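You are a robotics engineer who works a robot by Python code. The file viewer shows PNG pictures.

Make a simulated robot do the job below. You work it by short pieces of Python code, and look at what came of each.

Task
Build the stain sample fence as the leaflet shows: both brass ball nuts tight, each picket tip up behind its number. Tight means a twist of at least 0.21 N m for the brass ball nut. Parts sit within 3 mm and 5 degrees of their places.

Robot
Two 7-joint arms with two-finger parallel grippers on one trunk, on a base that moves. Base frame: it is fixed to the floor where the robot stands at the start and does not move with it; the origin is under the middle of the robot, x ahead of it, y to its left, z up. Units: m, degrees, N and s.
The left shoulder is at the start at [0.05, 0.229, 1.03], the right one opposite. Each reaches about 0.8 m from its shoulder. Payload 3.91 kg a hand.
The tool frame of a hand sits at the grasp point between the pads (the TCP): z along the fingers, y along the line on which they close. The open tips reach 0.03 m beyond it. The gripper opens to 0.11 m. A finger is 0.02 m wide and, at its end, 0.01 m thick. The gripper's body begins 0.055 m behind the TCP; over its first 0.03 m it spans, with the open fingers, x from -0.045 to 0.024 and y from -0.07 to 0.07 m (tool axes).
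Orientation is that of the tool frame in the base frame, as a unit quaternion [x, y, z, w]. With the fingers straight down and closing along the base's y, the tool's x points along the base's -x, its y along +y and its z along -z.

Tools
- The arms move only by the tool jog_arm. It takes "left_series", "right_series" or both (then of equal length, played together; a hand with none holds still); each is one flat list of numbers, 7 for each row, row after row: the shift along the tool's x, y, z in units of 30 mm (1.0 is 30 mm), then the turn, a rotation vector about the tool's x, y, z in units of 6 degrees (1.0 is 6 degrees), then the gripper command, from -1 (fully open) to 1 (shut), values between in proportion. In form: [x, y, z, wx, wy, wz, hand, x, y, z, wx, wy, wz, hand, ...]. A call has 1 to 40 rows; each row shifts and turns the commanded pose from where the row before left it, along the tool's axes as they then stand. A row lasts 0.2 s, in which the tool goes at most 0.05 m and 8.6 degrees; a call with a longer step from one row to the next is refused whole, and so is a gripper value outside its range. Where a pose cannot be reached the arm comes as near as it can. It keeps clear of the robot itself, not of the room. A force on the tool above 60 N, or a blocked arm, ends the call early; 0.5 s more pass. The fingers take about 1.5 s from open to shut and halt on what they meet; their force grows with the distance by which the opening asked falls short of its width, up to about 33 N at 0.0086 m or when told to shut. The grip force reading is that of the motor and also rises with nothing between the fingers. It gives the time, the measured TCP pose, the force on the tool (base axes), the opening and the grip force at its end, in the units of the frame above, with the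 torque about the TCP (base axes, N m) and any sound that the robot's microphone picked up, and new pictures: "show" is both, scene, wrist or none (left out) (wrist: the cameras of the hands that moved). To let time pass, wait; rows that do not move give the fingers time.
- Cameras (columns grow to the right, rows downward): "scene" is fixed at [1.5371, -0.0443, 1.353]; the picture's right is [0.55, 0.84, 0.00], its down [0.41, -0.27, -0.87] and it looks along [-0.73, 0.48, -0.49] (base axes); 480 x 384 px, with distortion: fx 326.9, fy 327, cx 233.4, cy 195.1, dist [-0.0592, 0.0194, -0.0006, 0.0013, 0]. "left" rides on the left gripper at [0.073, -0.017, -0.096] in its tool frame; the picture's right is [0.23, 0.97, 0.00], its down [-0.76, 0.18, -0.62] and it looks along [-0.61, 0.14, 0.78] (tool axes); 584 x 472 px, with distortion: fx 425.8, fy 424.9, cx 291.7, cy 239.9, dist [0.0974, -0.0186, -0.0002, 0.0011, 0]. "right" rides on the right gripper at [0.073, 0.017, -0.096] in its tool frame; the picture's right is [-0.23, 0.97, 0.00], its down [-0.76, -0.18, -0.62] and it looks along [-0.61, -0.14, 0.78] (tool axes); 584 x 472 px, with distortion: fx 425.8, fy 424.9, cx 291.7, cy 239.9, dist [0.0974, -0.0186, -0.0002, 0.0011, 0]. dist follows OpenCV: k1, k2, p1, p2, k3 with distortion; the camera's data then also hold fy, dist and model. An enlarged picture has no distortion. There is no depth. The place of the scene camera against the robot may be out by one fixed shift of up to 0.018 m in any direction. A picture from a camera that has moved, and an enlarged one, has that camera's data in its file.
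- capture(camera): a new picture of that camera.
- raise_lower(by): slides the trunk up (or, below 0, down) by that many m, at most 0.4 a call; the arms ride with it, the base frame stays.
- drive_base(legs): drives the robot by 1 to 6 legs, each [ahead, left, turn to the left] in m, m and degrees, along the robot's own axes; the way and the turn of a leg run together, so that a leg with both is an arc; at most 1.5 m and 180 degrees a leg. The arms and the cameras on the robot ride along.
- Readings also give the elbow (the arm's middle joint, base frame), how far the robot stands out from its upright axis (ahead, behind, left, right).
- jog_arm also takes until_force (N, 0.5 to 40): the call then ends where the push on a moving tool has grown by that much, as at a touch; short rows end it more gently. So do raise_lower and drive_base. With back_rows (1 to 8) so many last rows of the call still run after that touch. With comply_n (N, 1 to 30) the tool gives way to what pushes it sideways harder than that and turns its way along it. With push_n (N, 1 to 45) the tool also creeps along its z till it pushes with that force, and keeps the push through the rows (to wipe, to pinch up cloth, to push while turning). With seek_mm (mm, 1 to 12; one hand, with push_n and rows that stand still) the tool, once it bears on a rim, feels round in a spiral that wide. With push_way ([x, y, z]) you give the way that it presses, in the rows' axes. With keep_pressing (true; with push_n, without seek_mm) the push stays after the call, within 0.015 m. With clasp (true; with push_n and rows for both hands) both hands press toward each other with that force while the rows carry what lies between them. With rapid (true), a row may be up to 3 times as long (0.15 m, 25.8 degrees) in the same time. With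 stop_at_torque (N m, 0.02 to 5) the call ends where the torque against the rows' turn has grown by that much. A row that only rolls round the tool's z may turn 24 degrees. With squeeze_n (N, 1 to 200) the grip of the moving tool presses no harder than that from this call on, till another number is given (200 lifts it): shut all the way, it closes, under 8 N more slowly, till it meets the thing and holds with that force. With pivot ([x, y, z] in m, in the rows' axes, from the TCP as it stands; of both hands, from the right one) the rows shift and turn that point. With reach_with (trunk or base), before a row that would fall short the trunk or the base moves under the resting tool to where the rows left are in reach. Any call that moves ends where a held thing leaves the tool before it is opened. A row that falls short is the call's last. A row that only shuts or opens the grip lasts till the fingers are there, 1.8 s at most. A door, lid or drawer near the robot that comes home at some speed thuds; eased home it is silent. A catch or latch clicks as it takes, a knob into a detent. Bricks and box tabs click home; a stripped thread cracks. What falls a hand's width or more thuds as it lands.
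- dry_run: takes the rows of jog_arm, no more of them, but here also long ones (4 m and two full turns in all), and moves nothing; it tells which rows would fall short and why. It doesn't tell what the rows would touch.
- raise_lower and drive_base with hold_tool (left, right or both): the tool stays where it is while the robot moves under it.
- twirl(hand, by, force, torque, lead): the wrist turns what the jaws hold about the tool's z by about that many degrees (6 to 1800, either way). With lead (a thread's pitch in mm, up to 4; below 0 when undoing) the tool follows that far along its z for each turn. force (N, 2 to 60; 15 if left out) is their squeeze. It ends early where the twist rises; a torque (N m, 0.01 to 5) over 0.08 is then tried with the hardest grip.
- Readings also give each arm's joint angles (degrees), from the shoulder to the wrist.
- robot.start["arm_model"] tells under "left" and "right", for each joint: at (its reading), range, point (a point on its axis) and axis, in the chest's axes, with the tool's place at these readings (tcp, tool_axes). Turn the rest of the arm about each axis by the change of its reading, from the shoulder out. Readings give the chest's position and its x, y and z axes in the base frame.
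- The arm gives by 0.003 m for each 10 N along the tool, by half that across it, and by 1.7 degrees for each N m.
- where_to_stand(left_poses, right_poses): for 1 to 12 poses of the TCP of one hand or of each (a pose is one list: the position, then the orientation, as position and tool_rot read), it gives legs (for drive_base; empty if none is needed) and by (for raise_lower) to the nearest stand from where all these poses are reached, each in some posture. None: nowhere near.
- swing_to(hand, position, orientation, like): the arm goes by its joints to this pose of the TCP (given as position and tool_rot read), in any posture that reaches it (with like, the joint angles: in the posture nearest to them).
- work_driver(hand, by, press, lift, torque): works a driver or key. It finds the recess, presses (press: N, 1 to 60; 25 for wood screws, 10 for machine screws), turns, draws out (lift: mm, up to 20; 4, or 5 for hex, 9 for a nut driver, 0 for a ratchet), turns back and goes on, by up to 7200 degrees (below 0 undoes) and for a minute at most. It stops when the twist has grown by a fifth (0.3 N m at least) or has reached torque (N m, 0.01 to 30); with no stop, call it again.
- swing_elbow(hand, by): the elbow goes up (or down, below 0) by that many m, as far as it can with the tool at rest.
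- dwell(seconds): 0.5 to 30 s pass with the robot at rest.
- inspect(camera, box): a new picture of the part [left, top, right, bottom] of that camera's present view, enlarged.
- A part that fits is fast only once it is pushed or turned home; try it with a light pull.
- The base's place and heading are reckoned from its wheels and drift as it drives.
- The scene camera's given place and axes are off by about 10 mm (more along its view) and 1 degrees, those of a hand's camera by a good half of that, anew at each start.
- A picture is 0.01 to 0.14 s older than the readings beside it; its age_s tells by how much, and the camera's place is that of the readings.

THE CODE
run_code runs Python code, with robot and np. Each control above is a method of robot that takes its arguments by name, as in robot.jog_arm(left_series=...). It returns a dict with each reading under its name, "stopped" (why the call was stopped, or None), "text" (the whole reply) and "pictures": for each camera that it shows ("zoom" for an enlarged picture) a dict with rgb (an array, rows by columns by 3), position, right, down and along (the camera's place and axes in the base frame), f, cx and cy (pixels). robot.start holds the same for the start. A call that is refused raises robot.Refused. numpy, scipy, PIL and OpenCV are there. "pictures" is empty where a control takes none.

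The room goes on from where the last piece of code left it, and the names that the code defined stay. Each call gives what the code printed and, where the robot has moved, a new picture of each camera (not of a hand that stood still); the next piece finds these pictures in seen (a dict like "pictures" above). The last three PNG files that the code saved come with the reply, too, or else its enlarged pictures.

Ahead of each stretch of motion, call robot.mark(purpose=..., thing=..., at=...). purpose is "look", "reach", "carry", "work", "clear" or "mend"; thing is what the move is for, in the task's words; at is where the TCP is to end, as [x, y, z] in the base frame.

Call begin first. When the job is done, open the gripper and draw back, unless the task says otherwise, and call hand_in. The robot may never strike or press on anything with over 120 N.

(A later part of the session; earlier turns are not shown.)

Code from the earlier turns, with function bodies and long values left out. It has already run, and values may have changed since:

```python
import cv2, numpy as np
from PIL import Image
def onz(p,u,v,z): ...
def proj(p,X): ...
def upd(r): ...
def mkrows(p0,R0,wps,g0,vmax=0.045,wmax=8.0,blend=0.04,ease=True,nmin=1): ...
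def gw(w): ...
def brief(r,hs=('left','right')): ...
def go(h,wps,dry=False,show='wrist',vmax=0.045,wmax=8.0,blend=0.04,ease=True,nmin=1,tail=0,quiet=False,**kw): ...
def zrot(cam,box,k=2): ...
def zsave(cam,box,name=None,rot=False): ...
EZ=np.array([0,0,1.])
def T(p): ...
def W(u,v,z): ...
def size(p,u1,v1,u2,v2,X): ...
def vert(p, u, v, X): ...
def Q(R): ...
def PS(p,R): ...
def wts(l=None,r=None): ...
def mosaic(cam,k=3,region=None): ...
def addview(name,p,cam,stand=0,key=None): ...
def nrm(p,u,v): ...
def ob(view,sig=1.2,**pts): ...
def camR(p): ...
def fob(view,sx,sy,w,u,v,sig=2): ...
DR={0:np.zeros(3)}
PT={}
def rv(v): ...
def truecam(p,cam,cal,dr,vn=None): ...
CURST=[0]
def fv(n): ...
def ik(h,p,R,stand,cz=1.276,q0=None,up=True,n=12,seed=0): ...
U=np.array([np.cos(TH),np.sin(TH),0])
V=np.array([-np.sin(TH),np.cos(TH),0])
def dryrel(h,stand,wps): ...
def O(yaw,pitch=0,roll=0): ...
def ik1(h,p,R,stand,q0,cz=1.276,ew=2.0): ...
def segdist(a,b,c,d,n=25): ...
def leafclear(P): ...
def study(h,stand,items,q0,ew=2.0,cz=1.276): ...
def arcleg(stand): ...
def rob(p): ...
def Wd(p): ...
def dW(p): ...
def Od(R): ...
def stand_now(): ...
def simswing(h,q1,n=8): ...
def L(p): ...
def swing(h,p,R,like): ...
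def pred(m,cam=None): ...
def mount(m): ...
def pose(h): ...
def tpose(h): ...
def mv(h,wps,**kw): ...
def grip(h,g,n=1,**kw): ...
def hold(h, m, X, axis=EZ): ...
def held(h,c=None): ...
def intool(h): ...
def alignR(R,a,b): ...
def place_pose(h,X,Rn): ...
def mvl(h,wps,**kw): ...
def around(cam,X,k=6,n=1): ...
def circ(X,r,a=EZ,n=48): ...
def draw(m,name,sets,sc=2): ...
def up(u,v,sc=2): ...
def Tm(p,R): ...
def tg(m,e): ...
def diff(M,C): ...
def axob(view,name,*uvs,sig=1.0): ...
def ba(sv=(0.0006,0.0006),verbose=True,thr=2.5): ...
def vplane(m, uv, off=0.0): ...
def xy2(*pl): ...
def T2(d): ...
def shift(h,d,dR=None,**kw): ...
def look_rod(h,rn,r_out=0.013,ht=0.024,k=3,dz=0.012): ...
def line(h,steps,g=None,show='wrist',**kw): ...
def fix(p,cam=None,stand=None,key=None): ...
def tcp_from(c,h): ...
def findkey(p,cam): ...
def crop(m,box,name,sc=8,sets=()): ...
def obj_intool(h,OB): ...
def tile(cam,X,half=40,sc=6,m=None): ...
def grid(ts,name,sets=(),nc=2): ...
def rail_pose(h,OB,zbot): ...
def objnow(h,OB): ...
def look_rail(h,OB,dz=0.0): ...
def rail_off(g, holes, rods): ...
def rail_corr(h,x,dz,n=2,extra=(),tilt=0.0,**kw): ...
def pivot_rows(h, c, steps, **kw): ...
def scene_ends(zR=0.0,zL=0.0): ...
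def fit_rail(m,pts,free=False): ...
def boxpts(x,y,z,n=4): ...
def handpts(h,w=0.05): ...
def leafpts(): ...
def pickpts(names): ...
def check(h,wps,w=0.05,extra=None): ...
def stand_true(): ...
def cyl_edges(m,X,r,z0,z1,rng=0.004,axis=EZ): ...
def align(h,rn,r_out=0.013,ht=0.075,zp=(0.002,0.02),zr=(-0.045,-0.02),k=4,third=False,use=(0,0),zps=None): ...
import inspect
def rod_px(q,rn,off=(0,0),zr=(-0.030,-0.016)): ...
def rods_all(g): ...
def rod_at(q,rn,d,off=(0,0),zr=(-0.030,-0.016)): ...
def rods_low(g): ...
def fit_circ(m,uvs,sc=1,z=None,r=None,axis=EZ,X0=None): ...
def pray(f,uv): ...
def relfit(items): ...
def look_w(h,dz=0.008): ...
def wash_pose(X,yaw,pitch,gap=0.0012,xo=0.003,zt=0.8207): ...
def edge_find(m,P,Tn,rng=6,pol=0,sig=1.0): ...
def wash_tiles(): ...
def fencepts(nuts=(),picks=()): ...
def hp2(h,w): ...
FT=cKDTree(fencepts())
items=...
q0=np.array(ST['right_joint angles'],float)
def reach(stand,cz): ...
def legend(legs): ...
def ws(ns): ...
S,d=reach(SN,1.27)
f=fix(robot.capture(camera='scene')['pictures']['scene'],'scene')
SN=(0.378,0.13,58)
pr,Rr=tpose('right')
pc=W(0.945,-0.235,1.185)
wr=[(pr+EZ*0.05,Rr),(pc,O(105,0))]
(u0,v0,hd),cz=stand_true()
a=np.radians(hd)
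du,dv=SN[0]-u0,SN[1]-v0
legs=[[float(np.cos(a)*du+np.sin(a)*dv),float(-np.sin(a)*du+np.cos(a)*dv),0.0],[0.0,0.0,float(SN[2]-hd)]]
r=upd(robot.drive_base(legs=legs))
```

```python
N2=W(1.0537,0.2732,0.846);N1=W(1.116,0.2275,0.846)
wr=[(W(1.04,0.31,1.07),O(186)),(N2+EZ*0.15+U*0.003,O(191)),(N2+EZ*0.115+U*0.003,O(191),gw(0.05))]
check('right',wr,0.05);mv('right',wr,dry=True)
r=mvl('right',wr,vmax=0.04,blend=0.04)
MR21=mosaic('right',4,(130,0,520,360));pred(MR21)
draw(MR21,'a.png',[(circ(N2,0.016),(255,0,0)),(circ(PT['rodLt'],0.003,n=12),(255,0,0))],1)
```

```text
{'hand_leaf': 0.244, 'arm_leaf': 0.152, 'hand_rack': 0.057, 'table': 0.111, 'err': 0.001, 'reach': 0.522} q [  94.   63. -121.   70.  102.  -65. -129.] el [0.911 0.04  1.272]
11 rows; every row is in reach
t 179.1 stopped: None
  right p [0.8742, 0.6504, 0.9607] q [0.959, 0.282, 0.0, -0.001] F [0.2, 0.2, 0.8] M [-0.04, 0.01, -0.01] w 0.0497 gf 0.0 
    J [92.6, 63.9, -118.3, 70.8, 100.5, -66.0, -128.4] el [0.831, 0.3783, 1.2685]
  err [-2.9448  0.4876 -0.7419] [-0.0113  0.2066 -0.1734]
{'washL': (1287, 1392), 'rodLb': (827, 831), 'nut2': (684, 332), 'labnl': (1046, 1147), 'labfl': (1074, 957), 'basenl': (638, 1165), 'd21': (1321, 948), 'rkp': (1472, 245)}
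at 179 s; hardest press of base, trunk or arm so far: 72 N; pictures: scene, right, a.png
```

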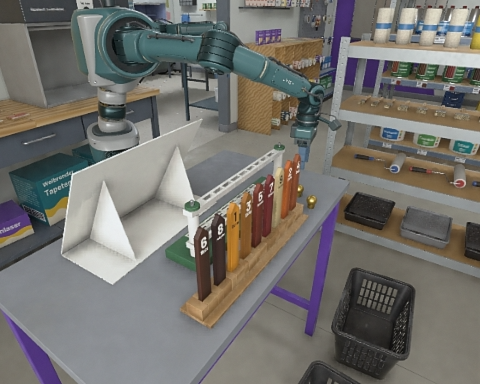

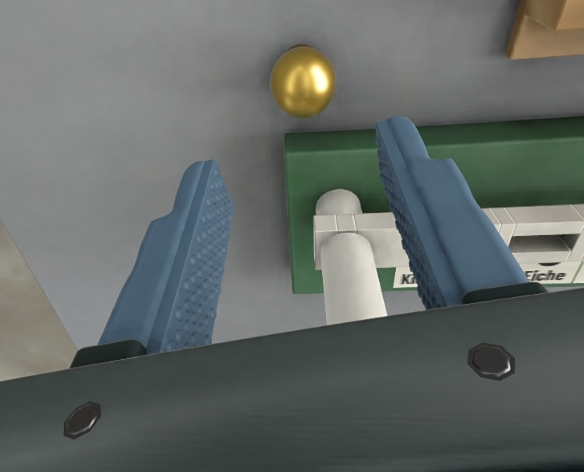

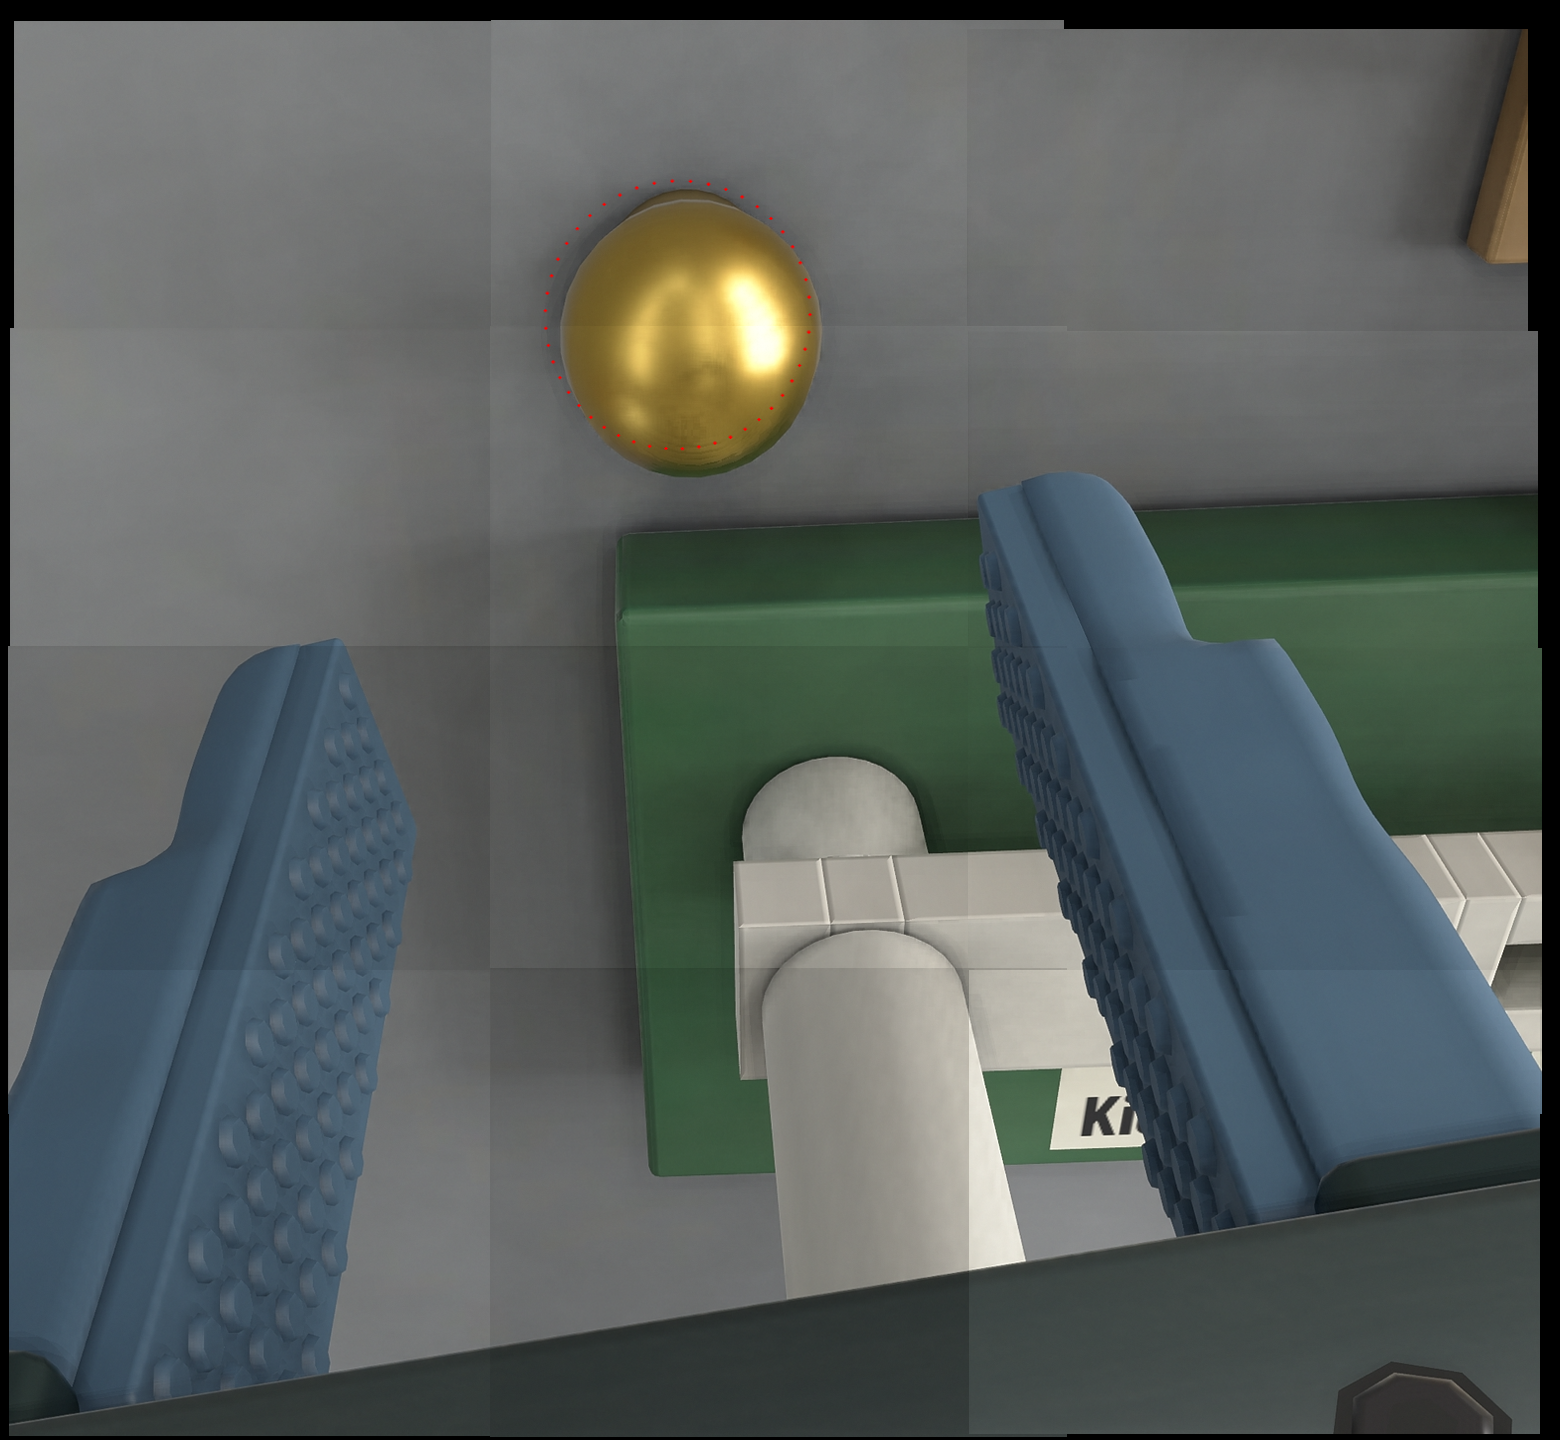

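```python
def fit_ball(m,uvs,sc=1,r=0.016,z=None):
    f=fix(m);uvs=(np.array(uvs,float)+0.5)/sc-0.5;D=np.array([pray(f,uv) for uv in uvs]);c,*_=np.linalg.lstsq(D,np.ones(len(D)),rcond=None);k=np.linalg.norm(c);d=c/k;al=np.arccos(1/k)
    dist=r/np.sin(al) if z is None else (z-f['position'][2])/d[2];X=f['position']+d*dist
    print('ball',T(X),'r',round(dist*np.sin(al)*1000,2),'rms',round(float(np.std(np.arccos(D@d)-al)*dist*1000),3));return X
def auto_ball(m,X,r=0.016,z=None,angs=None,rng=14):
    for it in range(3):
        f=fix(m);d=X-f['position'];dist=np.linalg.norm(d);d/=dist;e1=np.cross(d,f['down']);e1/=np.linalg.norm(e1);e2=np.cross(d,e1)
        t=np.radians(np.arange(0,360,8) if angs is None else angs);rr=r*np.sqrt(1-(r/dist)**2);C=X-d*r*r/dist
        P=C+rr*(np.outer(np.cos(t),e1)+np.outer(np.sin(t),e2));Tn=np.outer(-np.sin(t),e1)+np.outer(np.cos(t),e2)
        im=m['rgb'].astype(np.float32);ch=(im[...,0]-im[...,2])/(im.sum(2)+30)*600;mm=dict(m,rgb=np.dstack([ch]*3))
        uv,n,s=edge_find(mm,P,Tn,rng if it==0 else 5);e=((uv-proj(f,P))*n).sum(1);ok=s>0.25*np.median(s)
        if it>0: ok&=np.abs(e-np.median(e))<3
        Xr=fit_ball(m,uv[ok],1,r) if it==2 or True else None;X=Xr
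    if z is not None: X=fit_ball(m,uv[ok],1,r,z)
    return X,uv[ok]
b=[(562,335),(570,290),(600,240),(645,207),(735,207),(785,245),(815,295),(821,335),(810,390),(775,445),(730,471),(690,477),(645,468),(600,435),(572,388)]
Xb=fit_ball(MR21,b);Xb=fit_ball(MR21,b,z=0.846)
addview('MR21',MR21,'right',4);ob('MR21',1.5,labnl=(1051,1149),nut2=tuple(proj(fix(MR21),Xb)[0]));ob('MR21',3,rodLb=(833,838))
sd=ba(sv=(0.001,0.0006));print(T(PT['nut2']),T(PT['rodLt']),T(PT['rodRt']))
Xb=fit_ball(MR21,b);Xb=fit_ball(MR21,b,z=0.846);print(T(tpose('right')[0]))
ms=around('scene',(N1+N2)/2,6);draw(ms,'a.png',[(np.array([PT['nut1'],PT['nut2']]),(255,0,0))]+[(circ(W(*T(PT['nut1'])[:2],z),r_,n=24),(255,0,0)) for z,r_ in((0.8205,0.0105),(0.846,0.016))],3)
```

```text
ball [1.0501 0.2715 0.8431] r 16.0 rms 0.15
ball [1.0511 0.2716 0.846 ] r 15.78 rms 0.148
rms 0.54 cost 92.1 ax [0.2 0.2 0.  0.6 0.1]
left [ 2.7 -1.8 -1.8] [ 0.47  0.78 -0.6 ] | right [-2.8  2.5  3.9] [-0.59  0.    0.56] | scene [-7.8 -6.3 12.4] [-0.55  0.82  0.57] | fing [0.0095 0.0291 0.0009] drift {0: [0.0, 0.0, 0.0], 1: [-0.9, 2.6, 1.6], 2: [-1.5, 4.5, 4.8], 3: [-2.7, 4.6, 6.4], 4: [-2.1, 5.8, 5.0]}
VN {}
[1.0525 0.2724 0.8464] [0.981  0.2539 0.996 ] [ 0.98   -0.1648  0.996 ]
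ball [1.0515 0.2723 0.8436] r 16.0 rms 0.15
ball [1.0523 0.2724 0.846 ] r 15.82 rms 0.148
[1.0555 0.2755 0.9607]
at 179 s; hardest press of base, trunk or arm so far: 72 N; pictures: a.png
```

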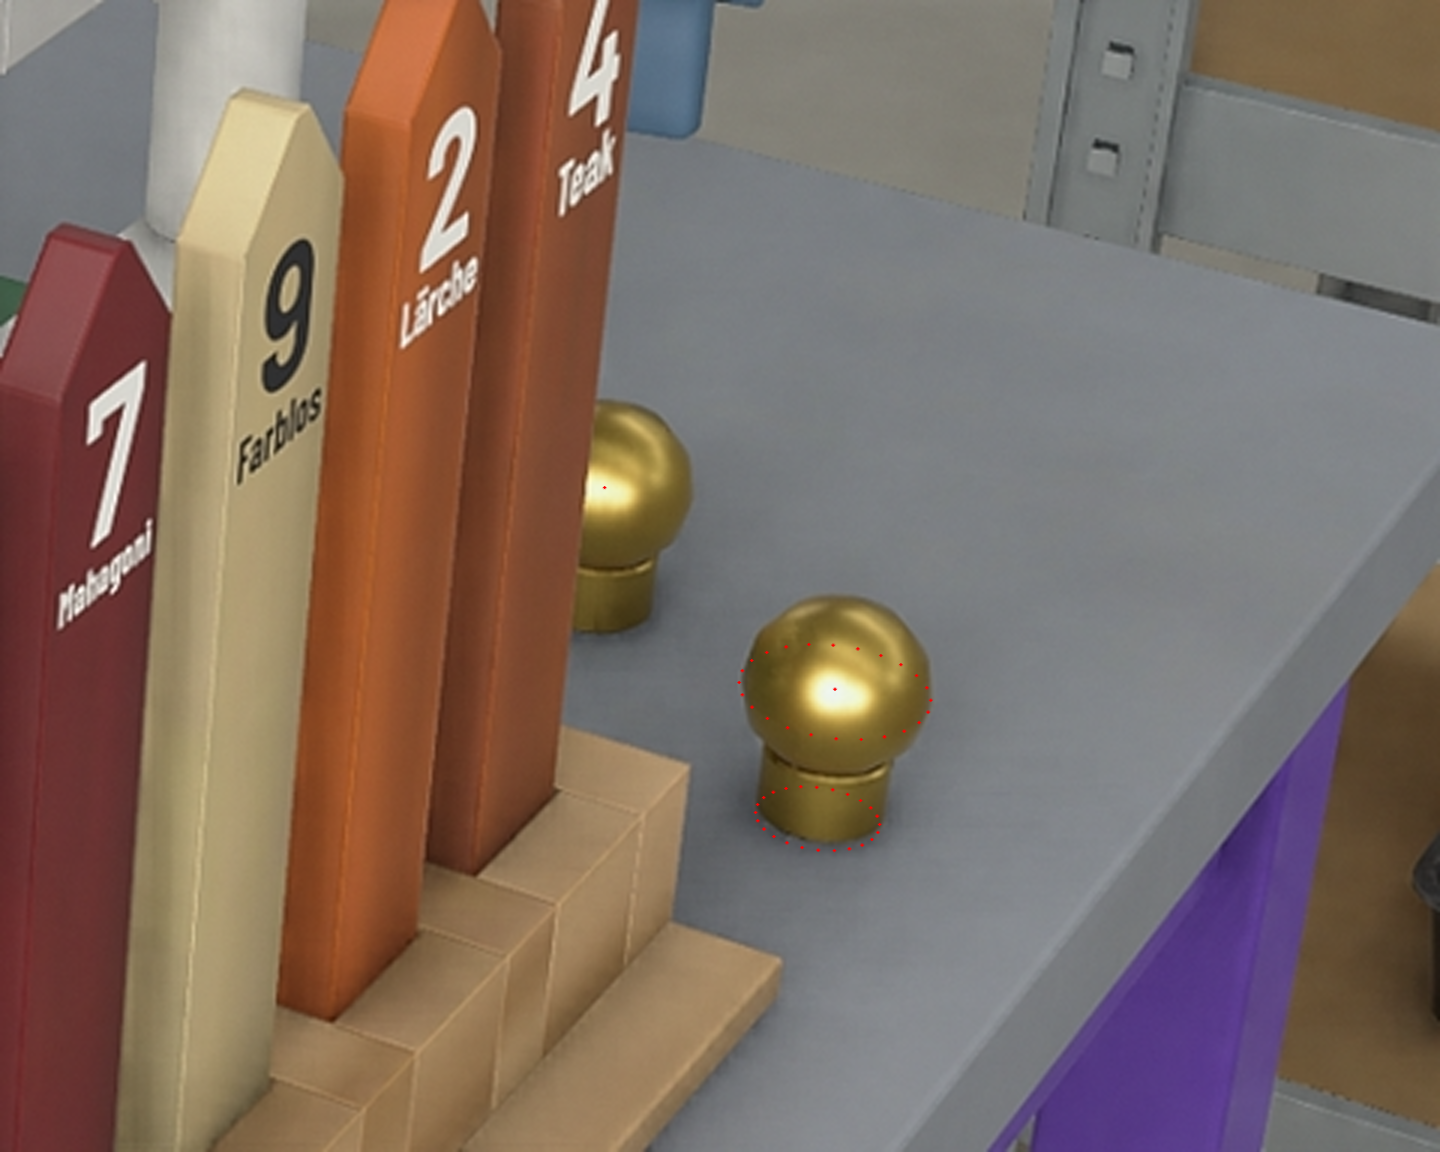

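```python
N2=W(1.0523,0.2724,0.846);G=N2+EZ*0.018
r=mvl('right',[(G+EZ*0.05+U*0.001,O(191)),(G,O(191),gw(0.044))],vmax=0.025,blend=0.02)
p,R=tpose('right');print(T(p))
MR22=around('right',N2,3);draw(MR22,'a.png',[],2)
```

```text
t 180.9 stopped: None
  right p [0.8757, 0.6476, 0.8631] q [0.958, 0.286, 0.001, 0.002] F [0.2, 0.0, 1.5] M [0.01, 0.0, 0.01] w 0.0439 gf 0.2 
    J [77.6, 56.5, -117.4, 59.4, 104.6, -54.3, -133.2] el [0.8152, 0.407, 1.2221]
  err [3.8284 1.4007 0.5599] [-0.1222 -0.1599  0.176 ]
[1.0564 0.2723 0.8646]
at 181 s; hardest press of base, trunk or arm so far: 72 N; pictures: scene, right, a.png
```

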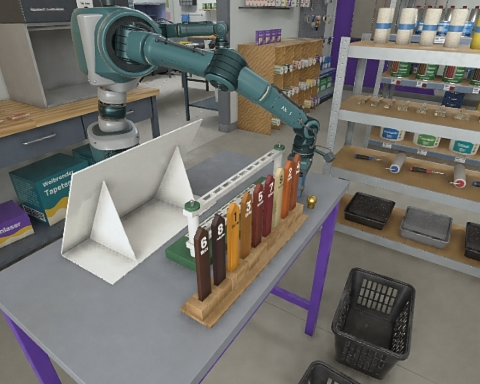

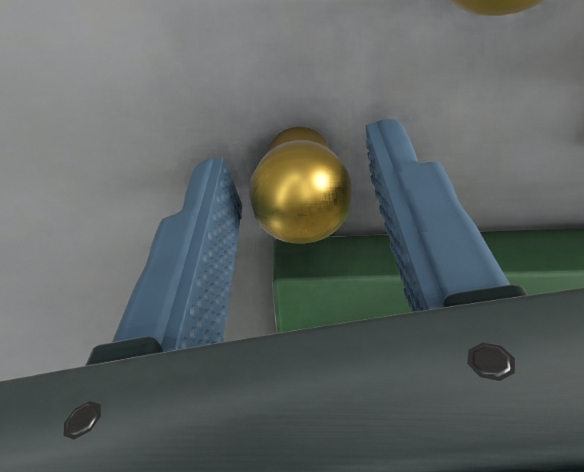

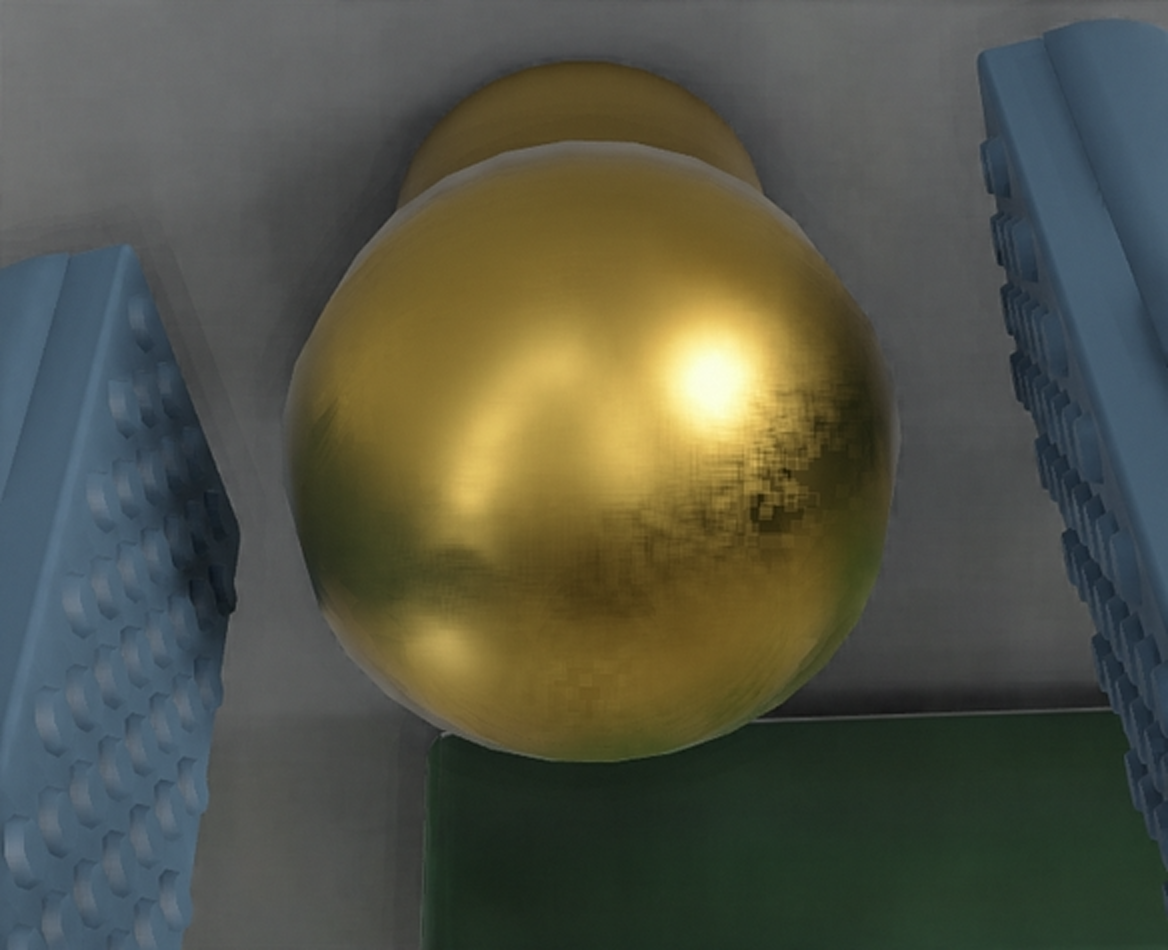

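```python
b=[(284,430),(295,365),(345,272),(420,195),(510,152),(590,140),(690,155),(780,205),(865,315),(895,400),(899,440),(885,545),(845,635),(775,712),(700,745),(600,763),(500,750),(410,705),(335,630),(298,540)]
for kw in(dict(r=0.016),dict(z=0.846),dict(r=0.0158)):
    Xb=fit_ball(MR22,b,2,**kw);print('   in tool',R.inv().apply(Xb-p)*1000)
cb=[(400,200),(420,140),(460,100),(520,70),(580,60),(650,72),(710,105),(748,155),(762,195)]
for z_ in(0.8215,0.823):
    Xc,_=fit_circ(MR22,cb,2,z=z_);print('   in tool',R.inv().apply(Xc-p)*1000)
print(np.degrees((R*O(191).inv()).as_rotvec()))
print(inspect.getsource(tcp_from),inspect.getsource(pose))
```

```text
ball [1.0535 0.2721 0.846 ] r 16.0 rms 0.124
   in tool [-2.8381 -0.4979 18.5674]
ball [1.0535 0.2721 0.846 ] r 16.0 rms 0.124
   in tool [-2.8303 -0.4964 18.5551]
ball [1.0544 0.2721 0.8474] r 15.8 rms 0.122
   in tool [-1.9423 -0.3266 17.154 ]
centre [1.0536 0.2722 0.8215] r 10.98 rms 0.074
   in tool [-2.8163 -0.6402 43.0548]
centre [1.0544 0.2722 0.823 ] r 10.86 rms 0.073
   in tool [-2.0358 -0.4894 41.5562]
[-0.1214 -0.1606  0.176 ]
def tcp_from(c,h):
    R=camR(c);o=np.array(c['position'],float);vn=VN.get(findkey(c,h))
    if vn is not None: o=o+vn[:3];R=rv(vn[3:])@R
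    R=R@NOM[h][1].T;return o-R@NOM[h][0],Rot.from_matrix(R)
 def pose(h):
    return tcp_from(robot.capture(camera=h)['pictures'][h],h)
at 181 s; hardest press of base, trunk or arm so far: 72 N; pictures: none, as the robot has not moved
```

```python
d=R.apply([-0.0026,-0.0005,0.0]);r=line('right',[d*0.7,d*0.3],g=[gw(0.041),gw(0.038)],show='none')
def ball_now(h,X0,angs=None,k=3):
    m=around(h,X0,k);X,uv=auto_ball(m,X0,angs=angs,rng=20);p,R=tpose(h);print('   in tool',(R.inv().apply(X-p)*1000).round(2),len(uv))
    im=m['rgb'].copy()
    for u,v in uv: cv2.circle(im,(int(u*16),int(v*16)),24,(255,0,0),-1,cv2.LINE_AA,4)
    Image.fromarray(im).save('a.png');return X,m
N2=W(1.0535,0.2721,0.846);X,m=ball_now('right',N2)
```

```text
t 181.6 stopped: None
  right p [0.874, 0.646, 0.8636] q [0.958, 0.286, 0.001, 0.002] F [-0.6, 0.3, 0.6] M [0.02, 0.02, -0.02] w 0.0378 gf 0.0 
    J [77.8, 56.7, -117.6, 60.4, 104.1, -54.1, -132.4] el [0.8164, 0.4053, 1.2243]
  moved [-5.  -0.  -1.9] asked [-2.6 -0.  -0. ] at [1.0513 0.2722 0.8626]
ball [1.0529 0.2721 0.8459] r 16.0 rms 0.926
ball [1.051  0.2721 0.843 ] r 16.0 rms 0.069
ball [1.0505 0.272  0.8423] r 16.0 rms 0.118
   in tool [-0.9  -0.03 20.33] 30
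at 182 s; hardest press of base, trunk or arm so far: 72 N; pictures: scene, right, a.png
```

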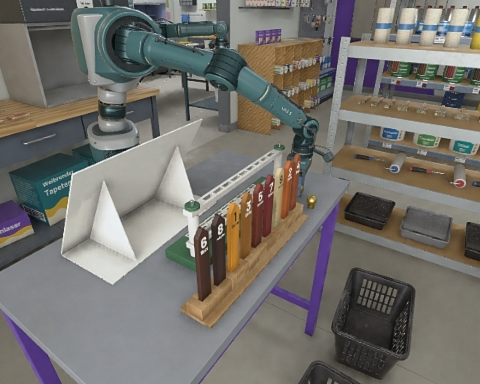

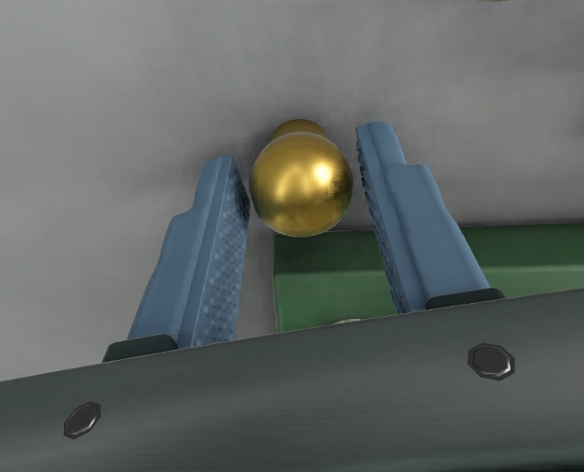

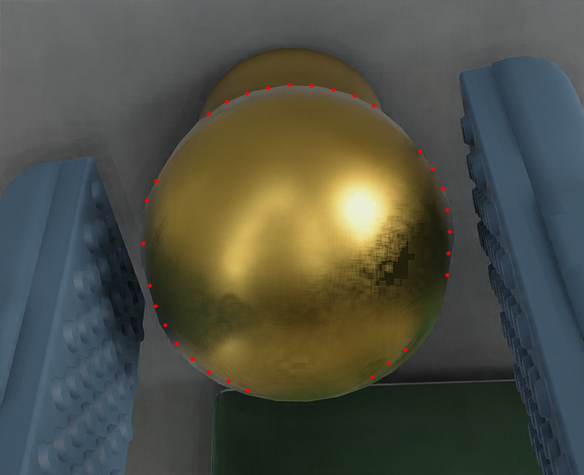

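```python
r=grip('right',1,squeeze_n=28)
MR23=around('right',N2-EZ*0.004,3);draw(MR23,'a.png',[],2)
```

```text
t 182.2 stopped: None
  right p [0.8741, 0.646, 0.8637] q [0.958, 0.286, 0.001, 0.002] F [-0.8, -0.1, -0.1] M [-0.01, 0.0, 0.0] w 0.0302 gf 24.7 
    J [77.8, 56.8, -117.6, 60.4, 104.0, -54.1, -132.4] el [0.8164, 0.4053, 1.2243]
at 182 s; hardest press of base, trunk or arm so far: 72 N; pictures: scene, right, a.png
```

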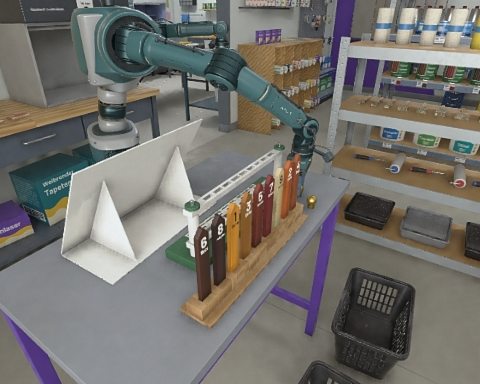

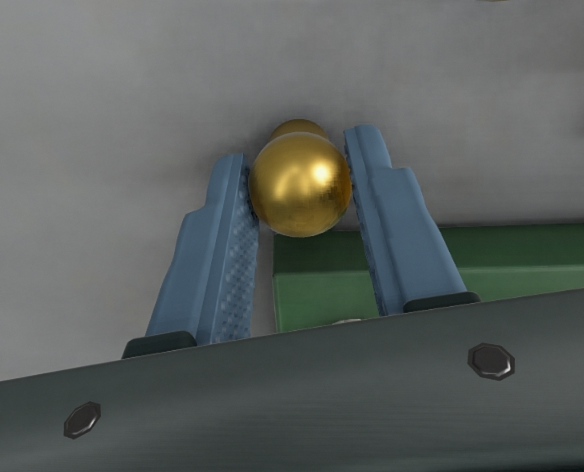

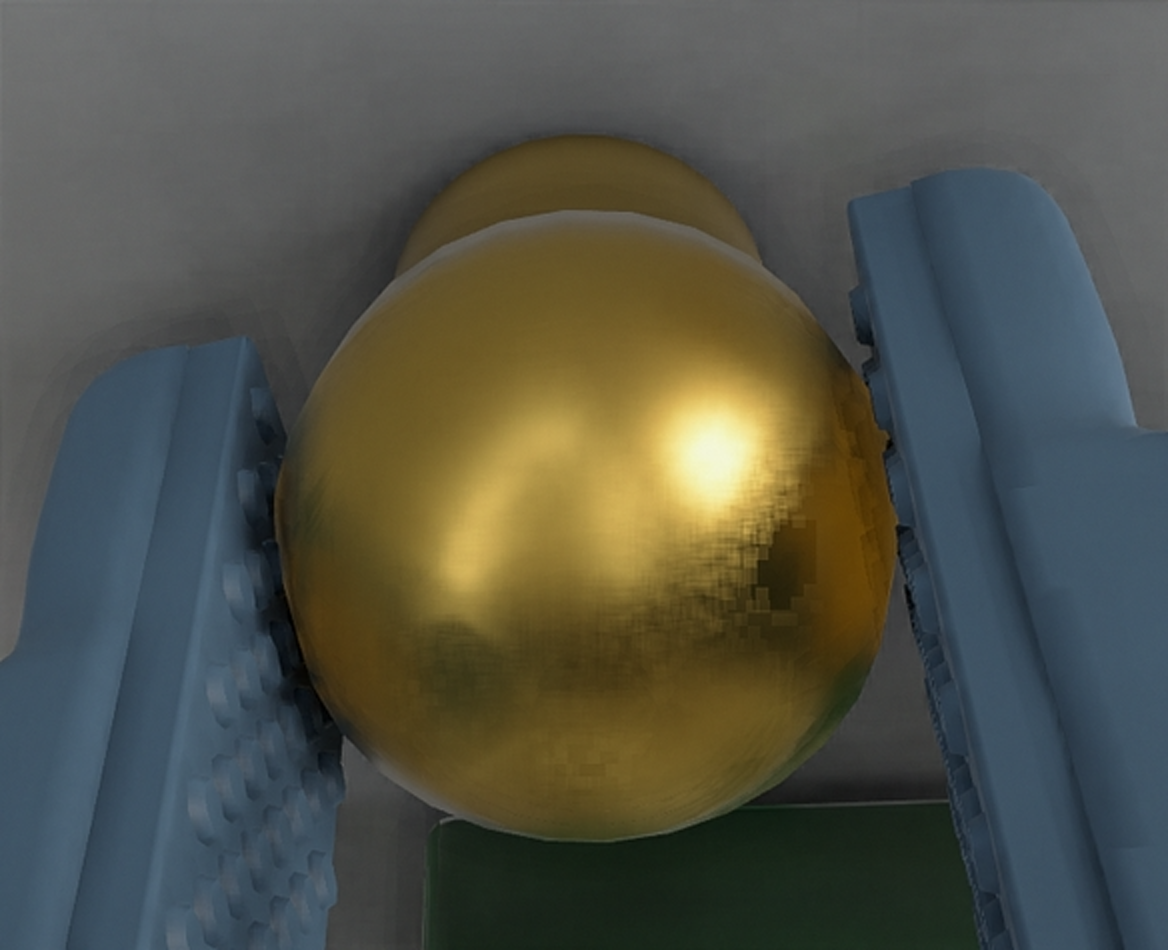

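```python
b=[(276,500),(289,440),(335,350),(410,265),(500,222),(570,209),(635,212),(700,229),(770,272),(840,350),(897,520),(886,610),(855,700),(790,775),(700,822),(600,842),(500,830),(420,797),(345,735),(298,640)]
Xb=fit_ball(MR23,b,2);p,R=tpose('right');print(R.inv().apply(Xb-p)*1000)
cb=[(397,272),(415,218),(455,175),(515,144),(580,134),(650,146),(710,181),(745,228),(760,262)]
Xc,_=fit_circ(MR23,cb,2,z=Xb[2]-0.0245);print(R.inv().apply(Xc-p)*1000)
hold('right',MR23,Xb);print(intool('right'))
pT,RT=place_pose('right',PT['rodLt']+EZ*(0.025+0.005),O(191));print(T(pT),np.degrees((RT*O(191).inv()).as_rotvec()))
wr=[(p+EZ*0.03+U*0.004,R),(p+EZ*0.13+U*0.006,R),(pT+EZ*0.03+U*0.045,RT),(pT+EZ*0.02,RT),(pT,RT)]
check('right',wr,0.032)
rows,poses=mkrows(p,R,wr,1,0.005,2,0.02);x,_=intool('right')
print(min(FT.query(pp+RR.apply(hp2('right',0.032)))[0].min() for pp,RR,_ in poses),min(FT.query(circ(pp+RR.apply(x)-EZ*0.025,0.011))[0].min() for pp,RR,_ in poses))
robot.mark(purpose='carry',thing='brass ball nut',at=L(Wd(pT-EZ*0.007)))
r=mvl('right',wr,vmax=0.03,blend=0.02)
o,ts=align('right','rodLt',r_out=0.011,ht=0.025,zp=(0.001,0.008),zr=(-0.010,-0.003))
```

```text
ball [1.0514 0.2722 0.8443] r 16.0 rms 0.167
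[-0.0869 -0.1154 18.3989]
centre [1.0514 0.2722 0.8198] r 10.95 rms 0.071
[-0.0447 -0.1405 42.8989]
(array([-0.0001, -0.0001,  0.0184]), array([-0.0004,  0.002 , -1.    ]))
[0.9811 0.2539 1.0444] [-0.1091 -0.046  -0.    ]
{'hand_leaf': 0.179, 'arm_leaf': 0.112, 'hand_rack': 0.056, 'table': 0.022, 'err': 0.001, 'reach': 0.545} q [ 105.   76. -115.   98.   92.  -79. -113.] el [ 0.901 -0.03   1.289]
0.010730903392447616 0.008895059112838603
t 185.0 stopped: None
  right p [0.815, 0.602, 1.0442] q [0.958, 0.286, 0.001, 0.002] F [0.3, 0.1, -0.7] M [0.0, 0.0, -0.05] w 0.03 gf 23.2 
    J [105.3, 77.0, -115.0, 98.1, 91.8, -79.7, -113.0] el [0.846, 0.3093, 1.2835]
  err [-0.7904 -1.1581  0.3488] [-0.0744 -0.1387  0.1109]
model [-1.09 -0.87  5.35] tilt [-0.1   0.12]
   right rod [(np.float64(3.75), 1), (np.float64(3.5), 3)] part [(np.float64(4.3), 0), (np.float64(4.6), 38)] lateral 1.69 [-0. -1.]
   scene rod [(np.float64(0.05), 19), (np.float64(-0.5), 59)] part [(np.float64(1.2), 33), (np.float64(0.85), 50)] lateral -0.11 [0.91 0.42]
offset u,v [ 0.68 -1.7 ]
at 185 s; hardest press of base, trunk or arm so far: 72 N; pictures: scene, right, a.png
```

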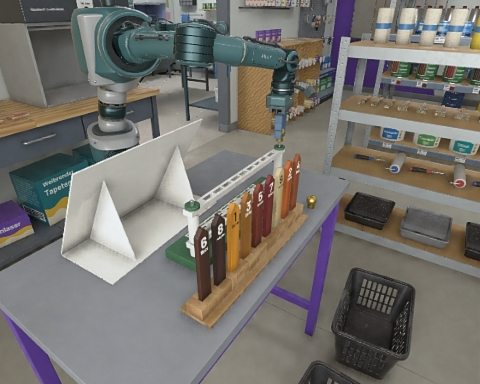

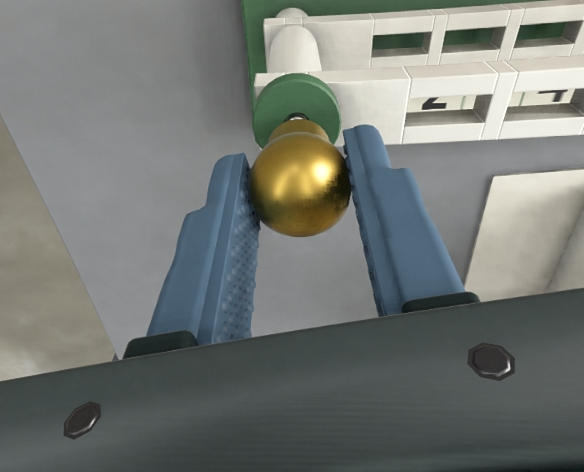

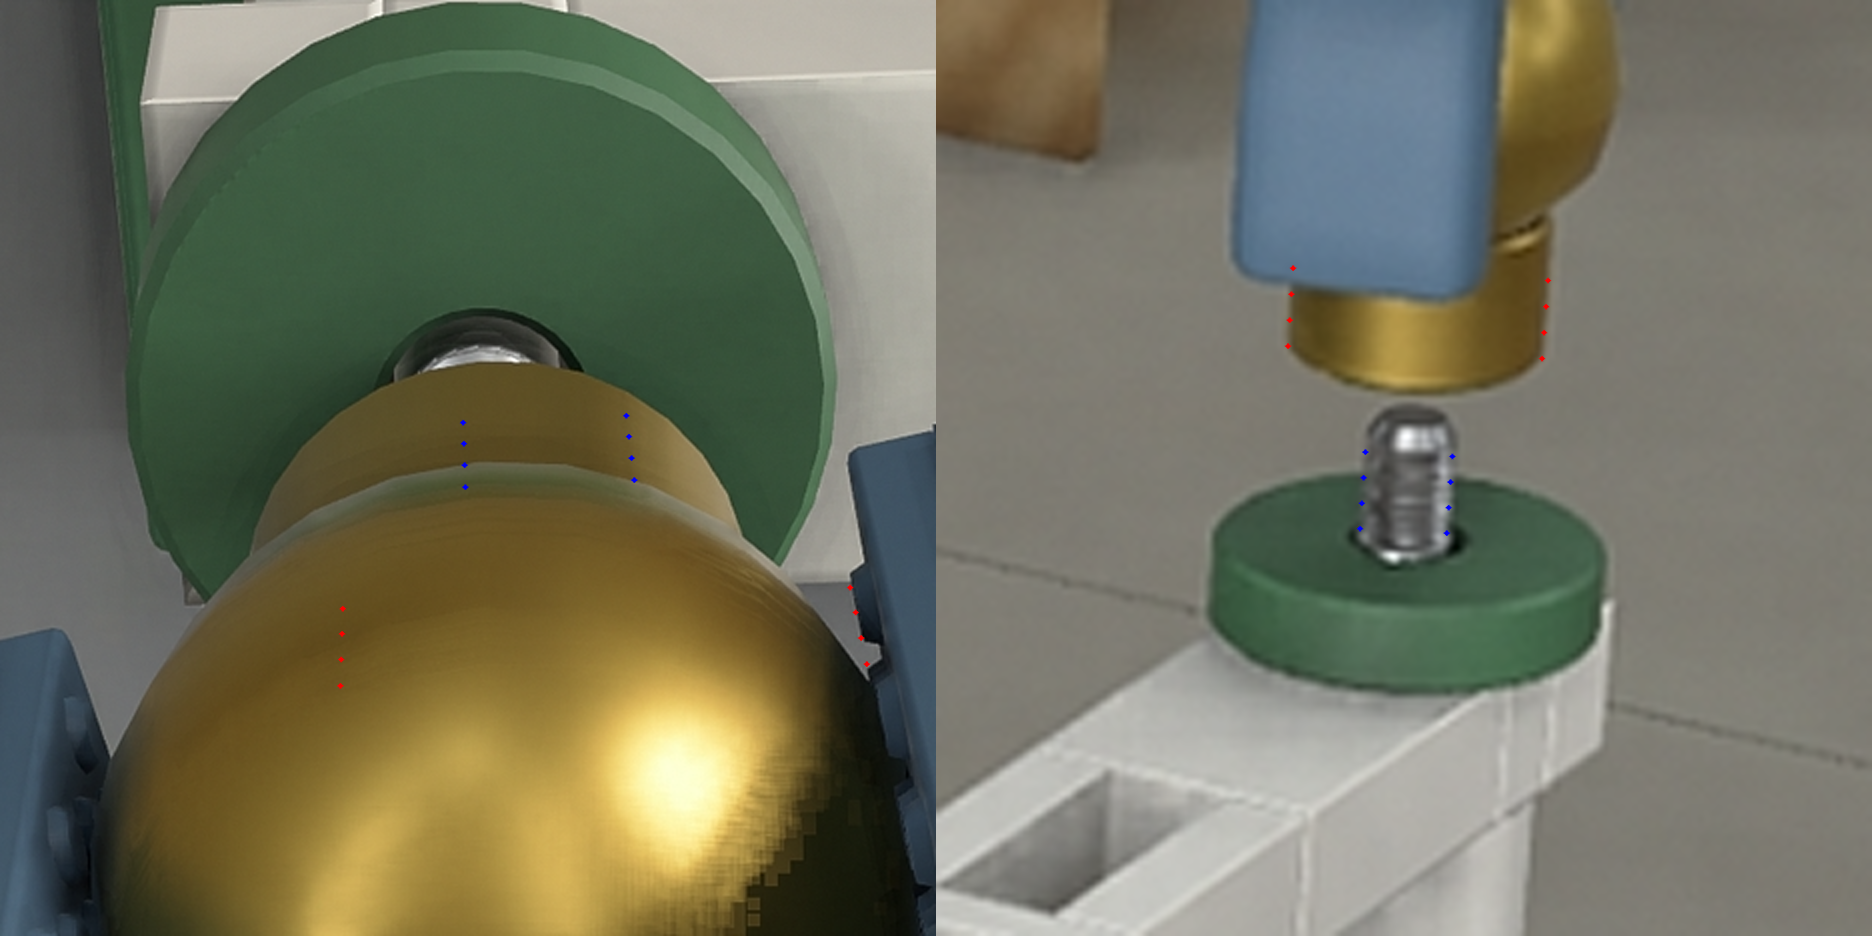

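```python
q=ts[0];q['cam']='right'
Xwsh,_=fit_circ(q,[(139,390),(146,320),(170,245),(215,178),(285,120),(365,85),(440,72),(510,72),(590,88),(665,122),(730,175),(785,245),(815,320),(824,390),(820,460),(795,530),(150,470),(175,540)],1,r=0.0164)
Xc,_=fit_circ(q,[(252,550),(268,495),(305,445),(360,402),(425,374),(490,363),(560,367),(625,393),(685,438),(725,490),(741,535)],1,z=held('right')[0][2]-0.0245)
X,a=held('right');print(T(X),(T(X)-T(Xwsh))*1000,(T(Xc)-T(Xwsh))*1000)
print(proj(fix(q),Xwsh), proj(fix(q),Xwsh+EZ*-0.001))
```

```text
centre [0.9808 0.2533 0.9848] r 16.4 rms 0.183
centre [0.9796 0.253  1.0019] r 11.08 rms 0.05
[0.9799 0.2531 1.0264] [-0.9378 -0.234  41.6009] [-1.1633 -0.3912 17.1009]
[[479.8052 414.1876]] [[479.4146 405.4115]]
at 185 s; hardest press of base, trunk or arm so far: 72 N; pictures: none, as the robot has not moved
```

```python
def look_n(rn='rodLt'):
    X,a=held('right');print('model base',(T(X-a*0.025)-T(PT[rn]))*1000,'tilt',np.degrees(T2(a)).round(2))
    c=PT[rn]+EZ*0.002
    return grid([tile('right',c,230,2,around('right',c,3)),tile('scene',c,92,5,around('scene',c,6))],'a.png')
r=line('right',[0.00015*U+0.0003*V-0.003*EZ,-0.003*EZ,-0.002*EZ,-0.002*EZ,-0.002*EZ],until_force=3,show='none')
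g=look_n()
```

```text
t 186.4 stopped: None
  right p [0.8144, 0.6029, 1.0329] q [0.958, 0.286, 0.001, 0.002] F [-0.3, 1.1, -1.3] M [0.02, 0.01, 0.0] w 0.03 gf 23.2 
    J [107.2, 76.2, -119.3, 97.5, 92.2, -77.2, -113.2] el [0.8451, 0.3112, 1.2909]
  moved [  2.5   1.1 -12.1] asked [  0.2   0.3 -12. ] at [0.9825 0.2541 1.0326]
model base [ 1.4426  0.272  -6.7998] tilt [-0.14  0.01]
at 186 s; hardest press of base, trunk or arm so far: 72 N; pictures: scene, right, a.png
```

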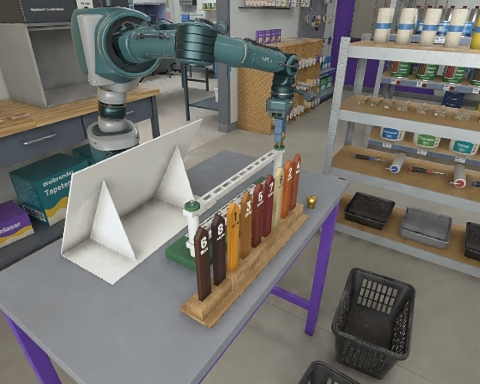

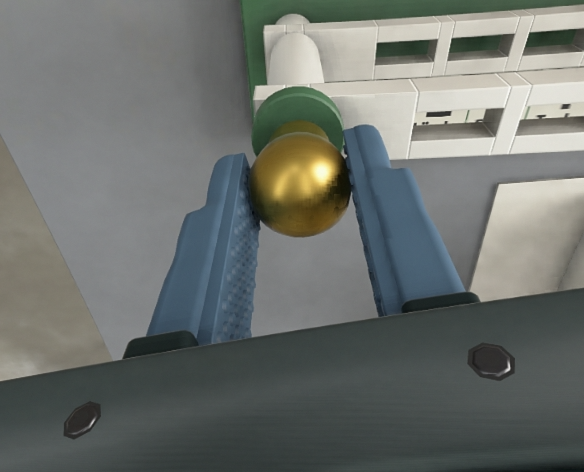

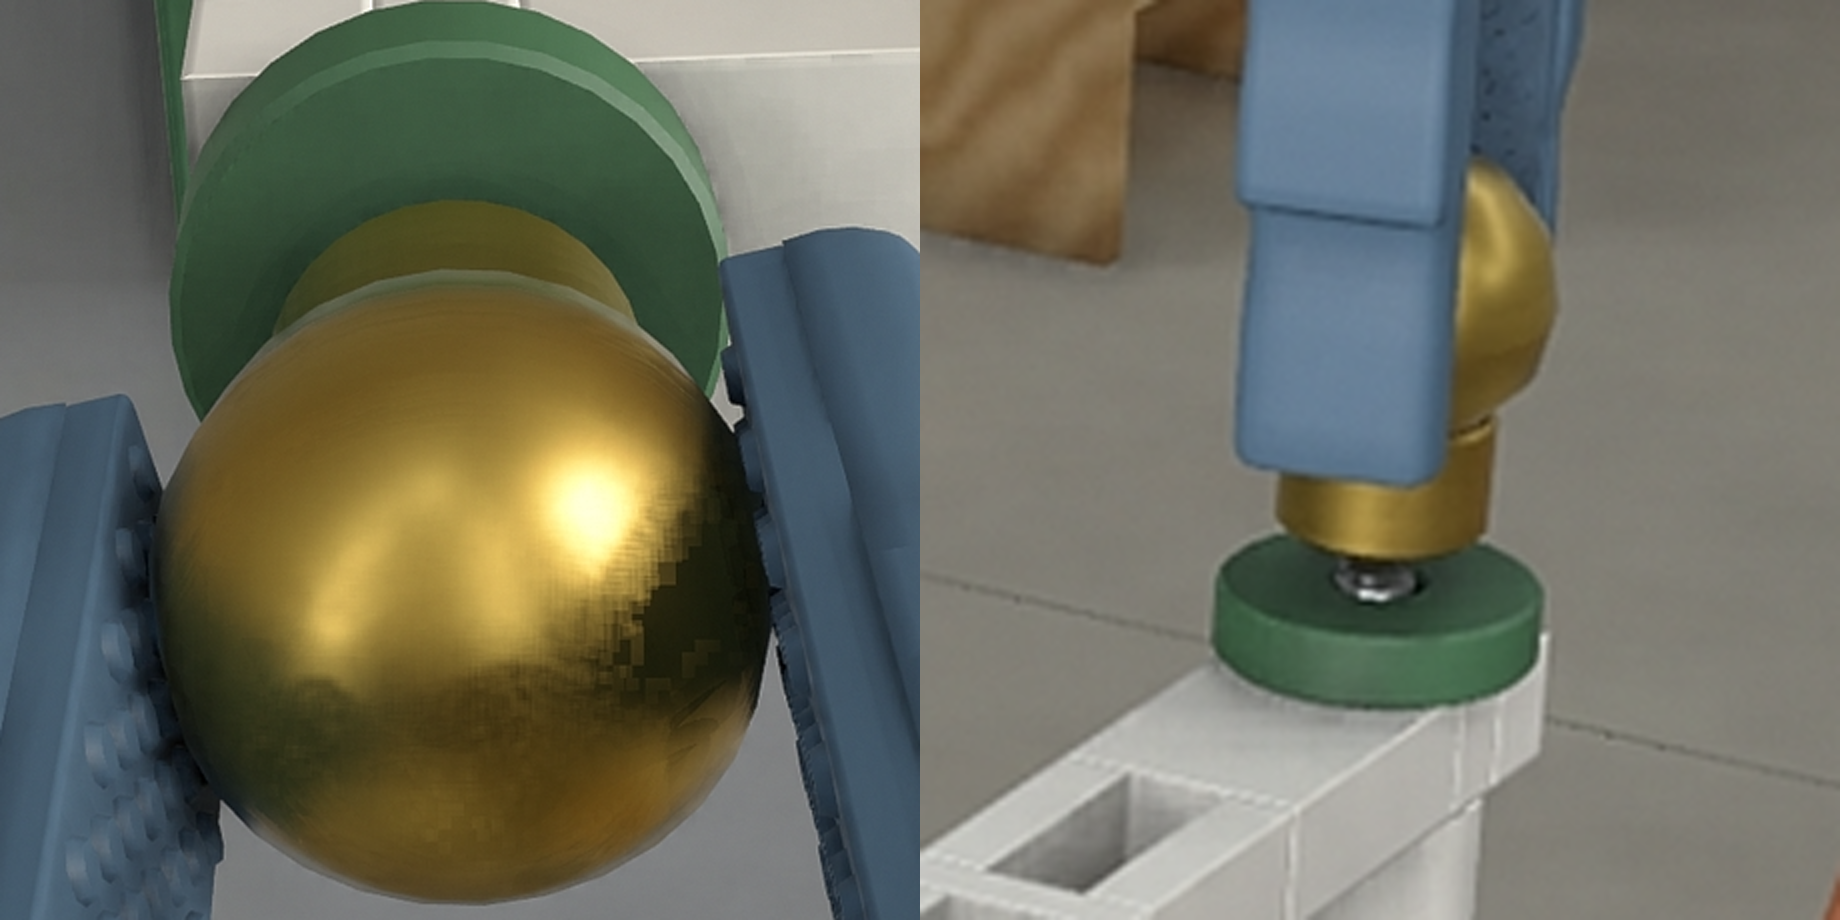

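```python
r=line('right',[-0.0015*EZ]*4,until_force=3,show='none')
g=look_n()
```

```text
t 187.4 stopped: stopped in row 2 (right hand): the force on the tool changed by as much as was asked; the commanded pose now lies on the row's line, as far along as the tool got
  right p [0.8145, 0.6027, 1.0318] q [0.958, 0.286, 0.002, 0.001] F [0.2, -1.0, -0.5] M [0.02, 0.0, 0.0] w 0.03 gf 23.1 
    J [107.0, 76.2, -119.3, 97.5, 92.1, -77.0, -113.2] el [0.8455, 0.3111, 1.2861]
  moved [-1.  -0.6 -0.3] asked [ 0.  0. -6.] at [0.9815 0.2535 1.0323]
model base [ 0.4415 -0.3171 -7.0613] tilt [-0.11 -0.01]
at 187 s; hardest press of base, trunk or arm so far: 72 N; pictures: scene, a.png
```

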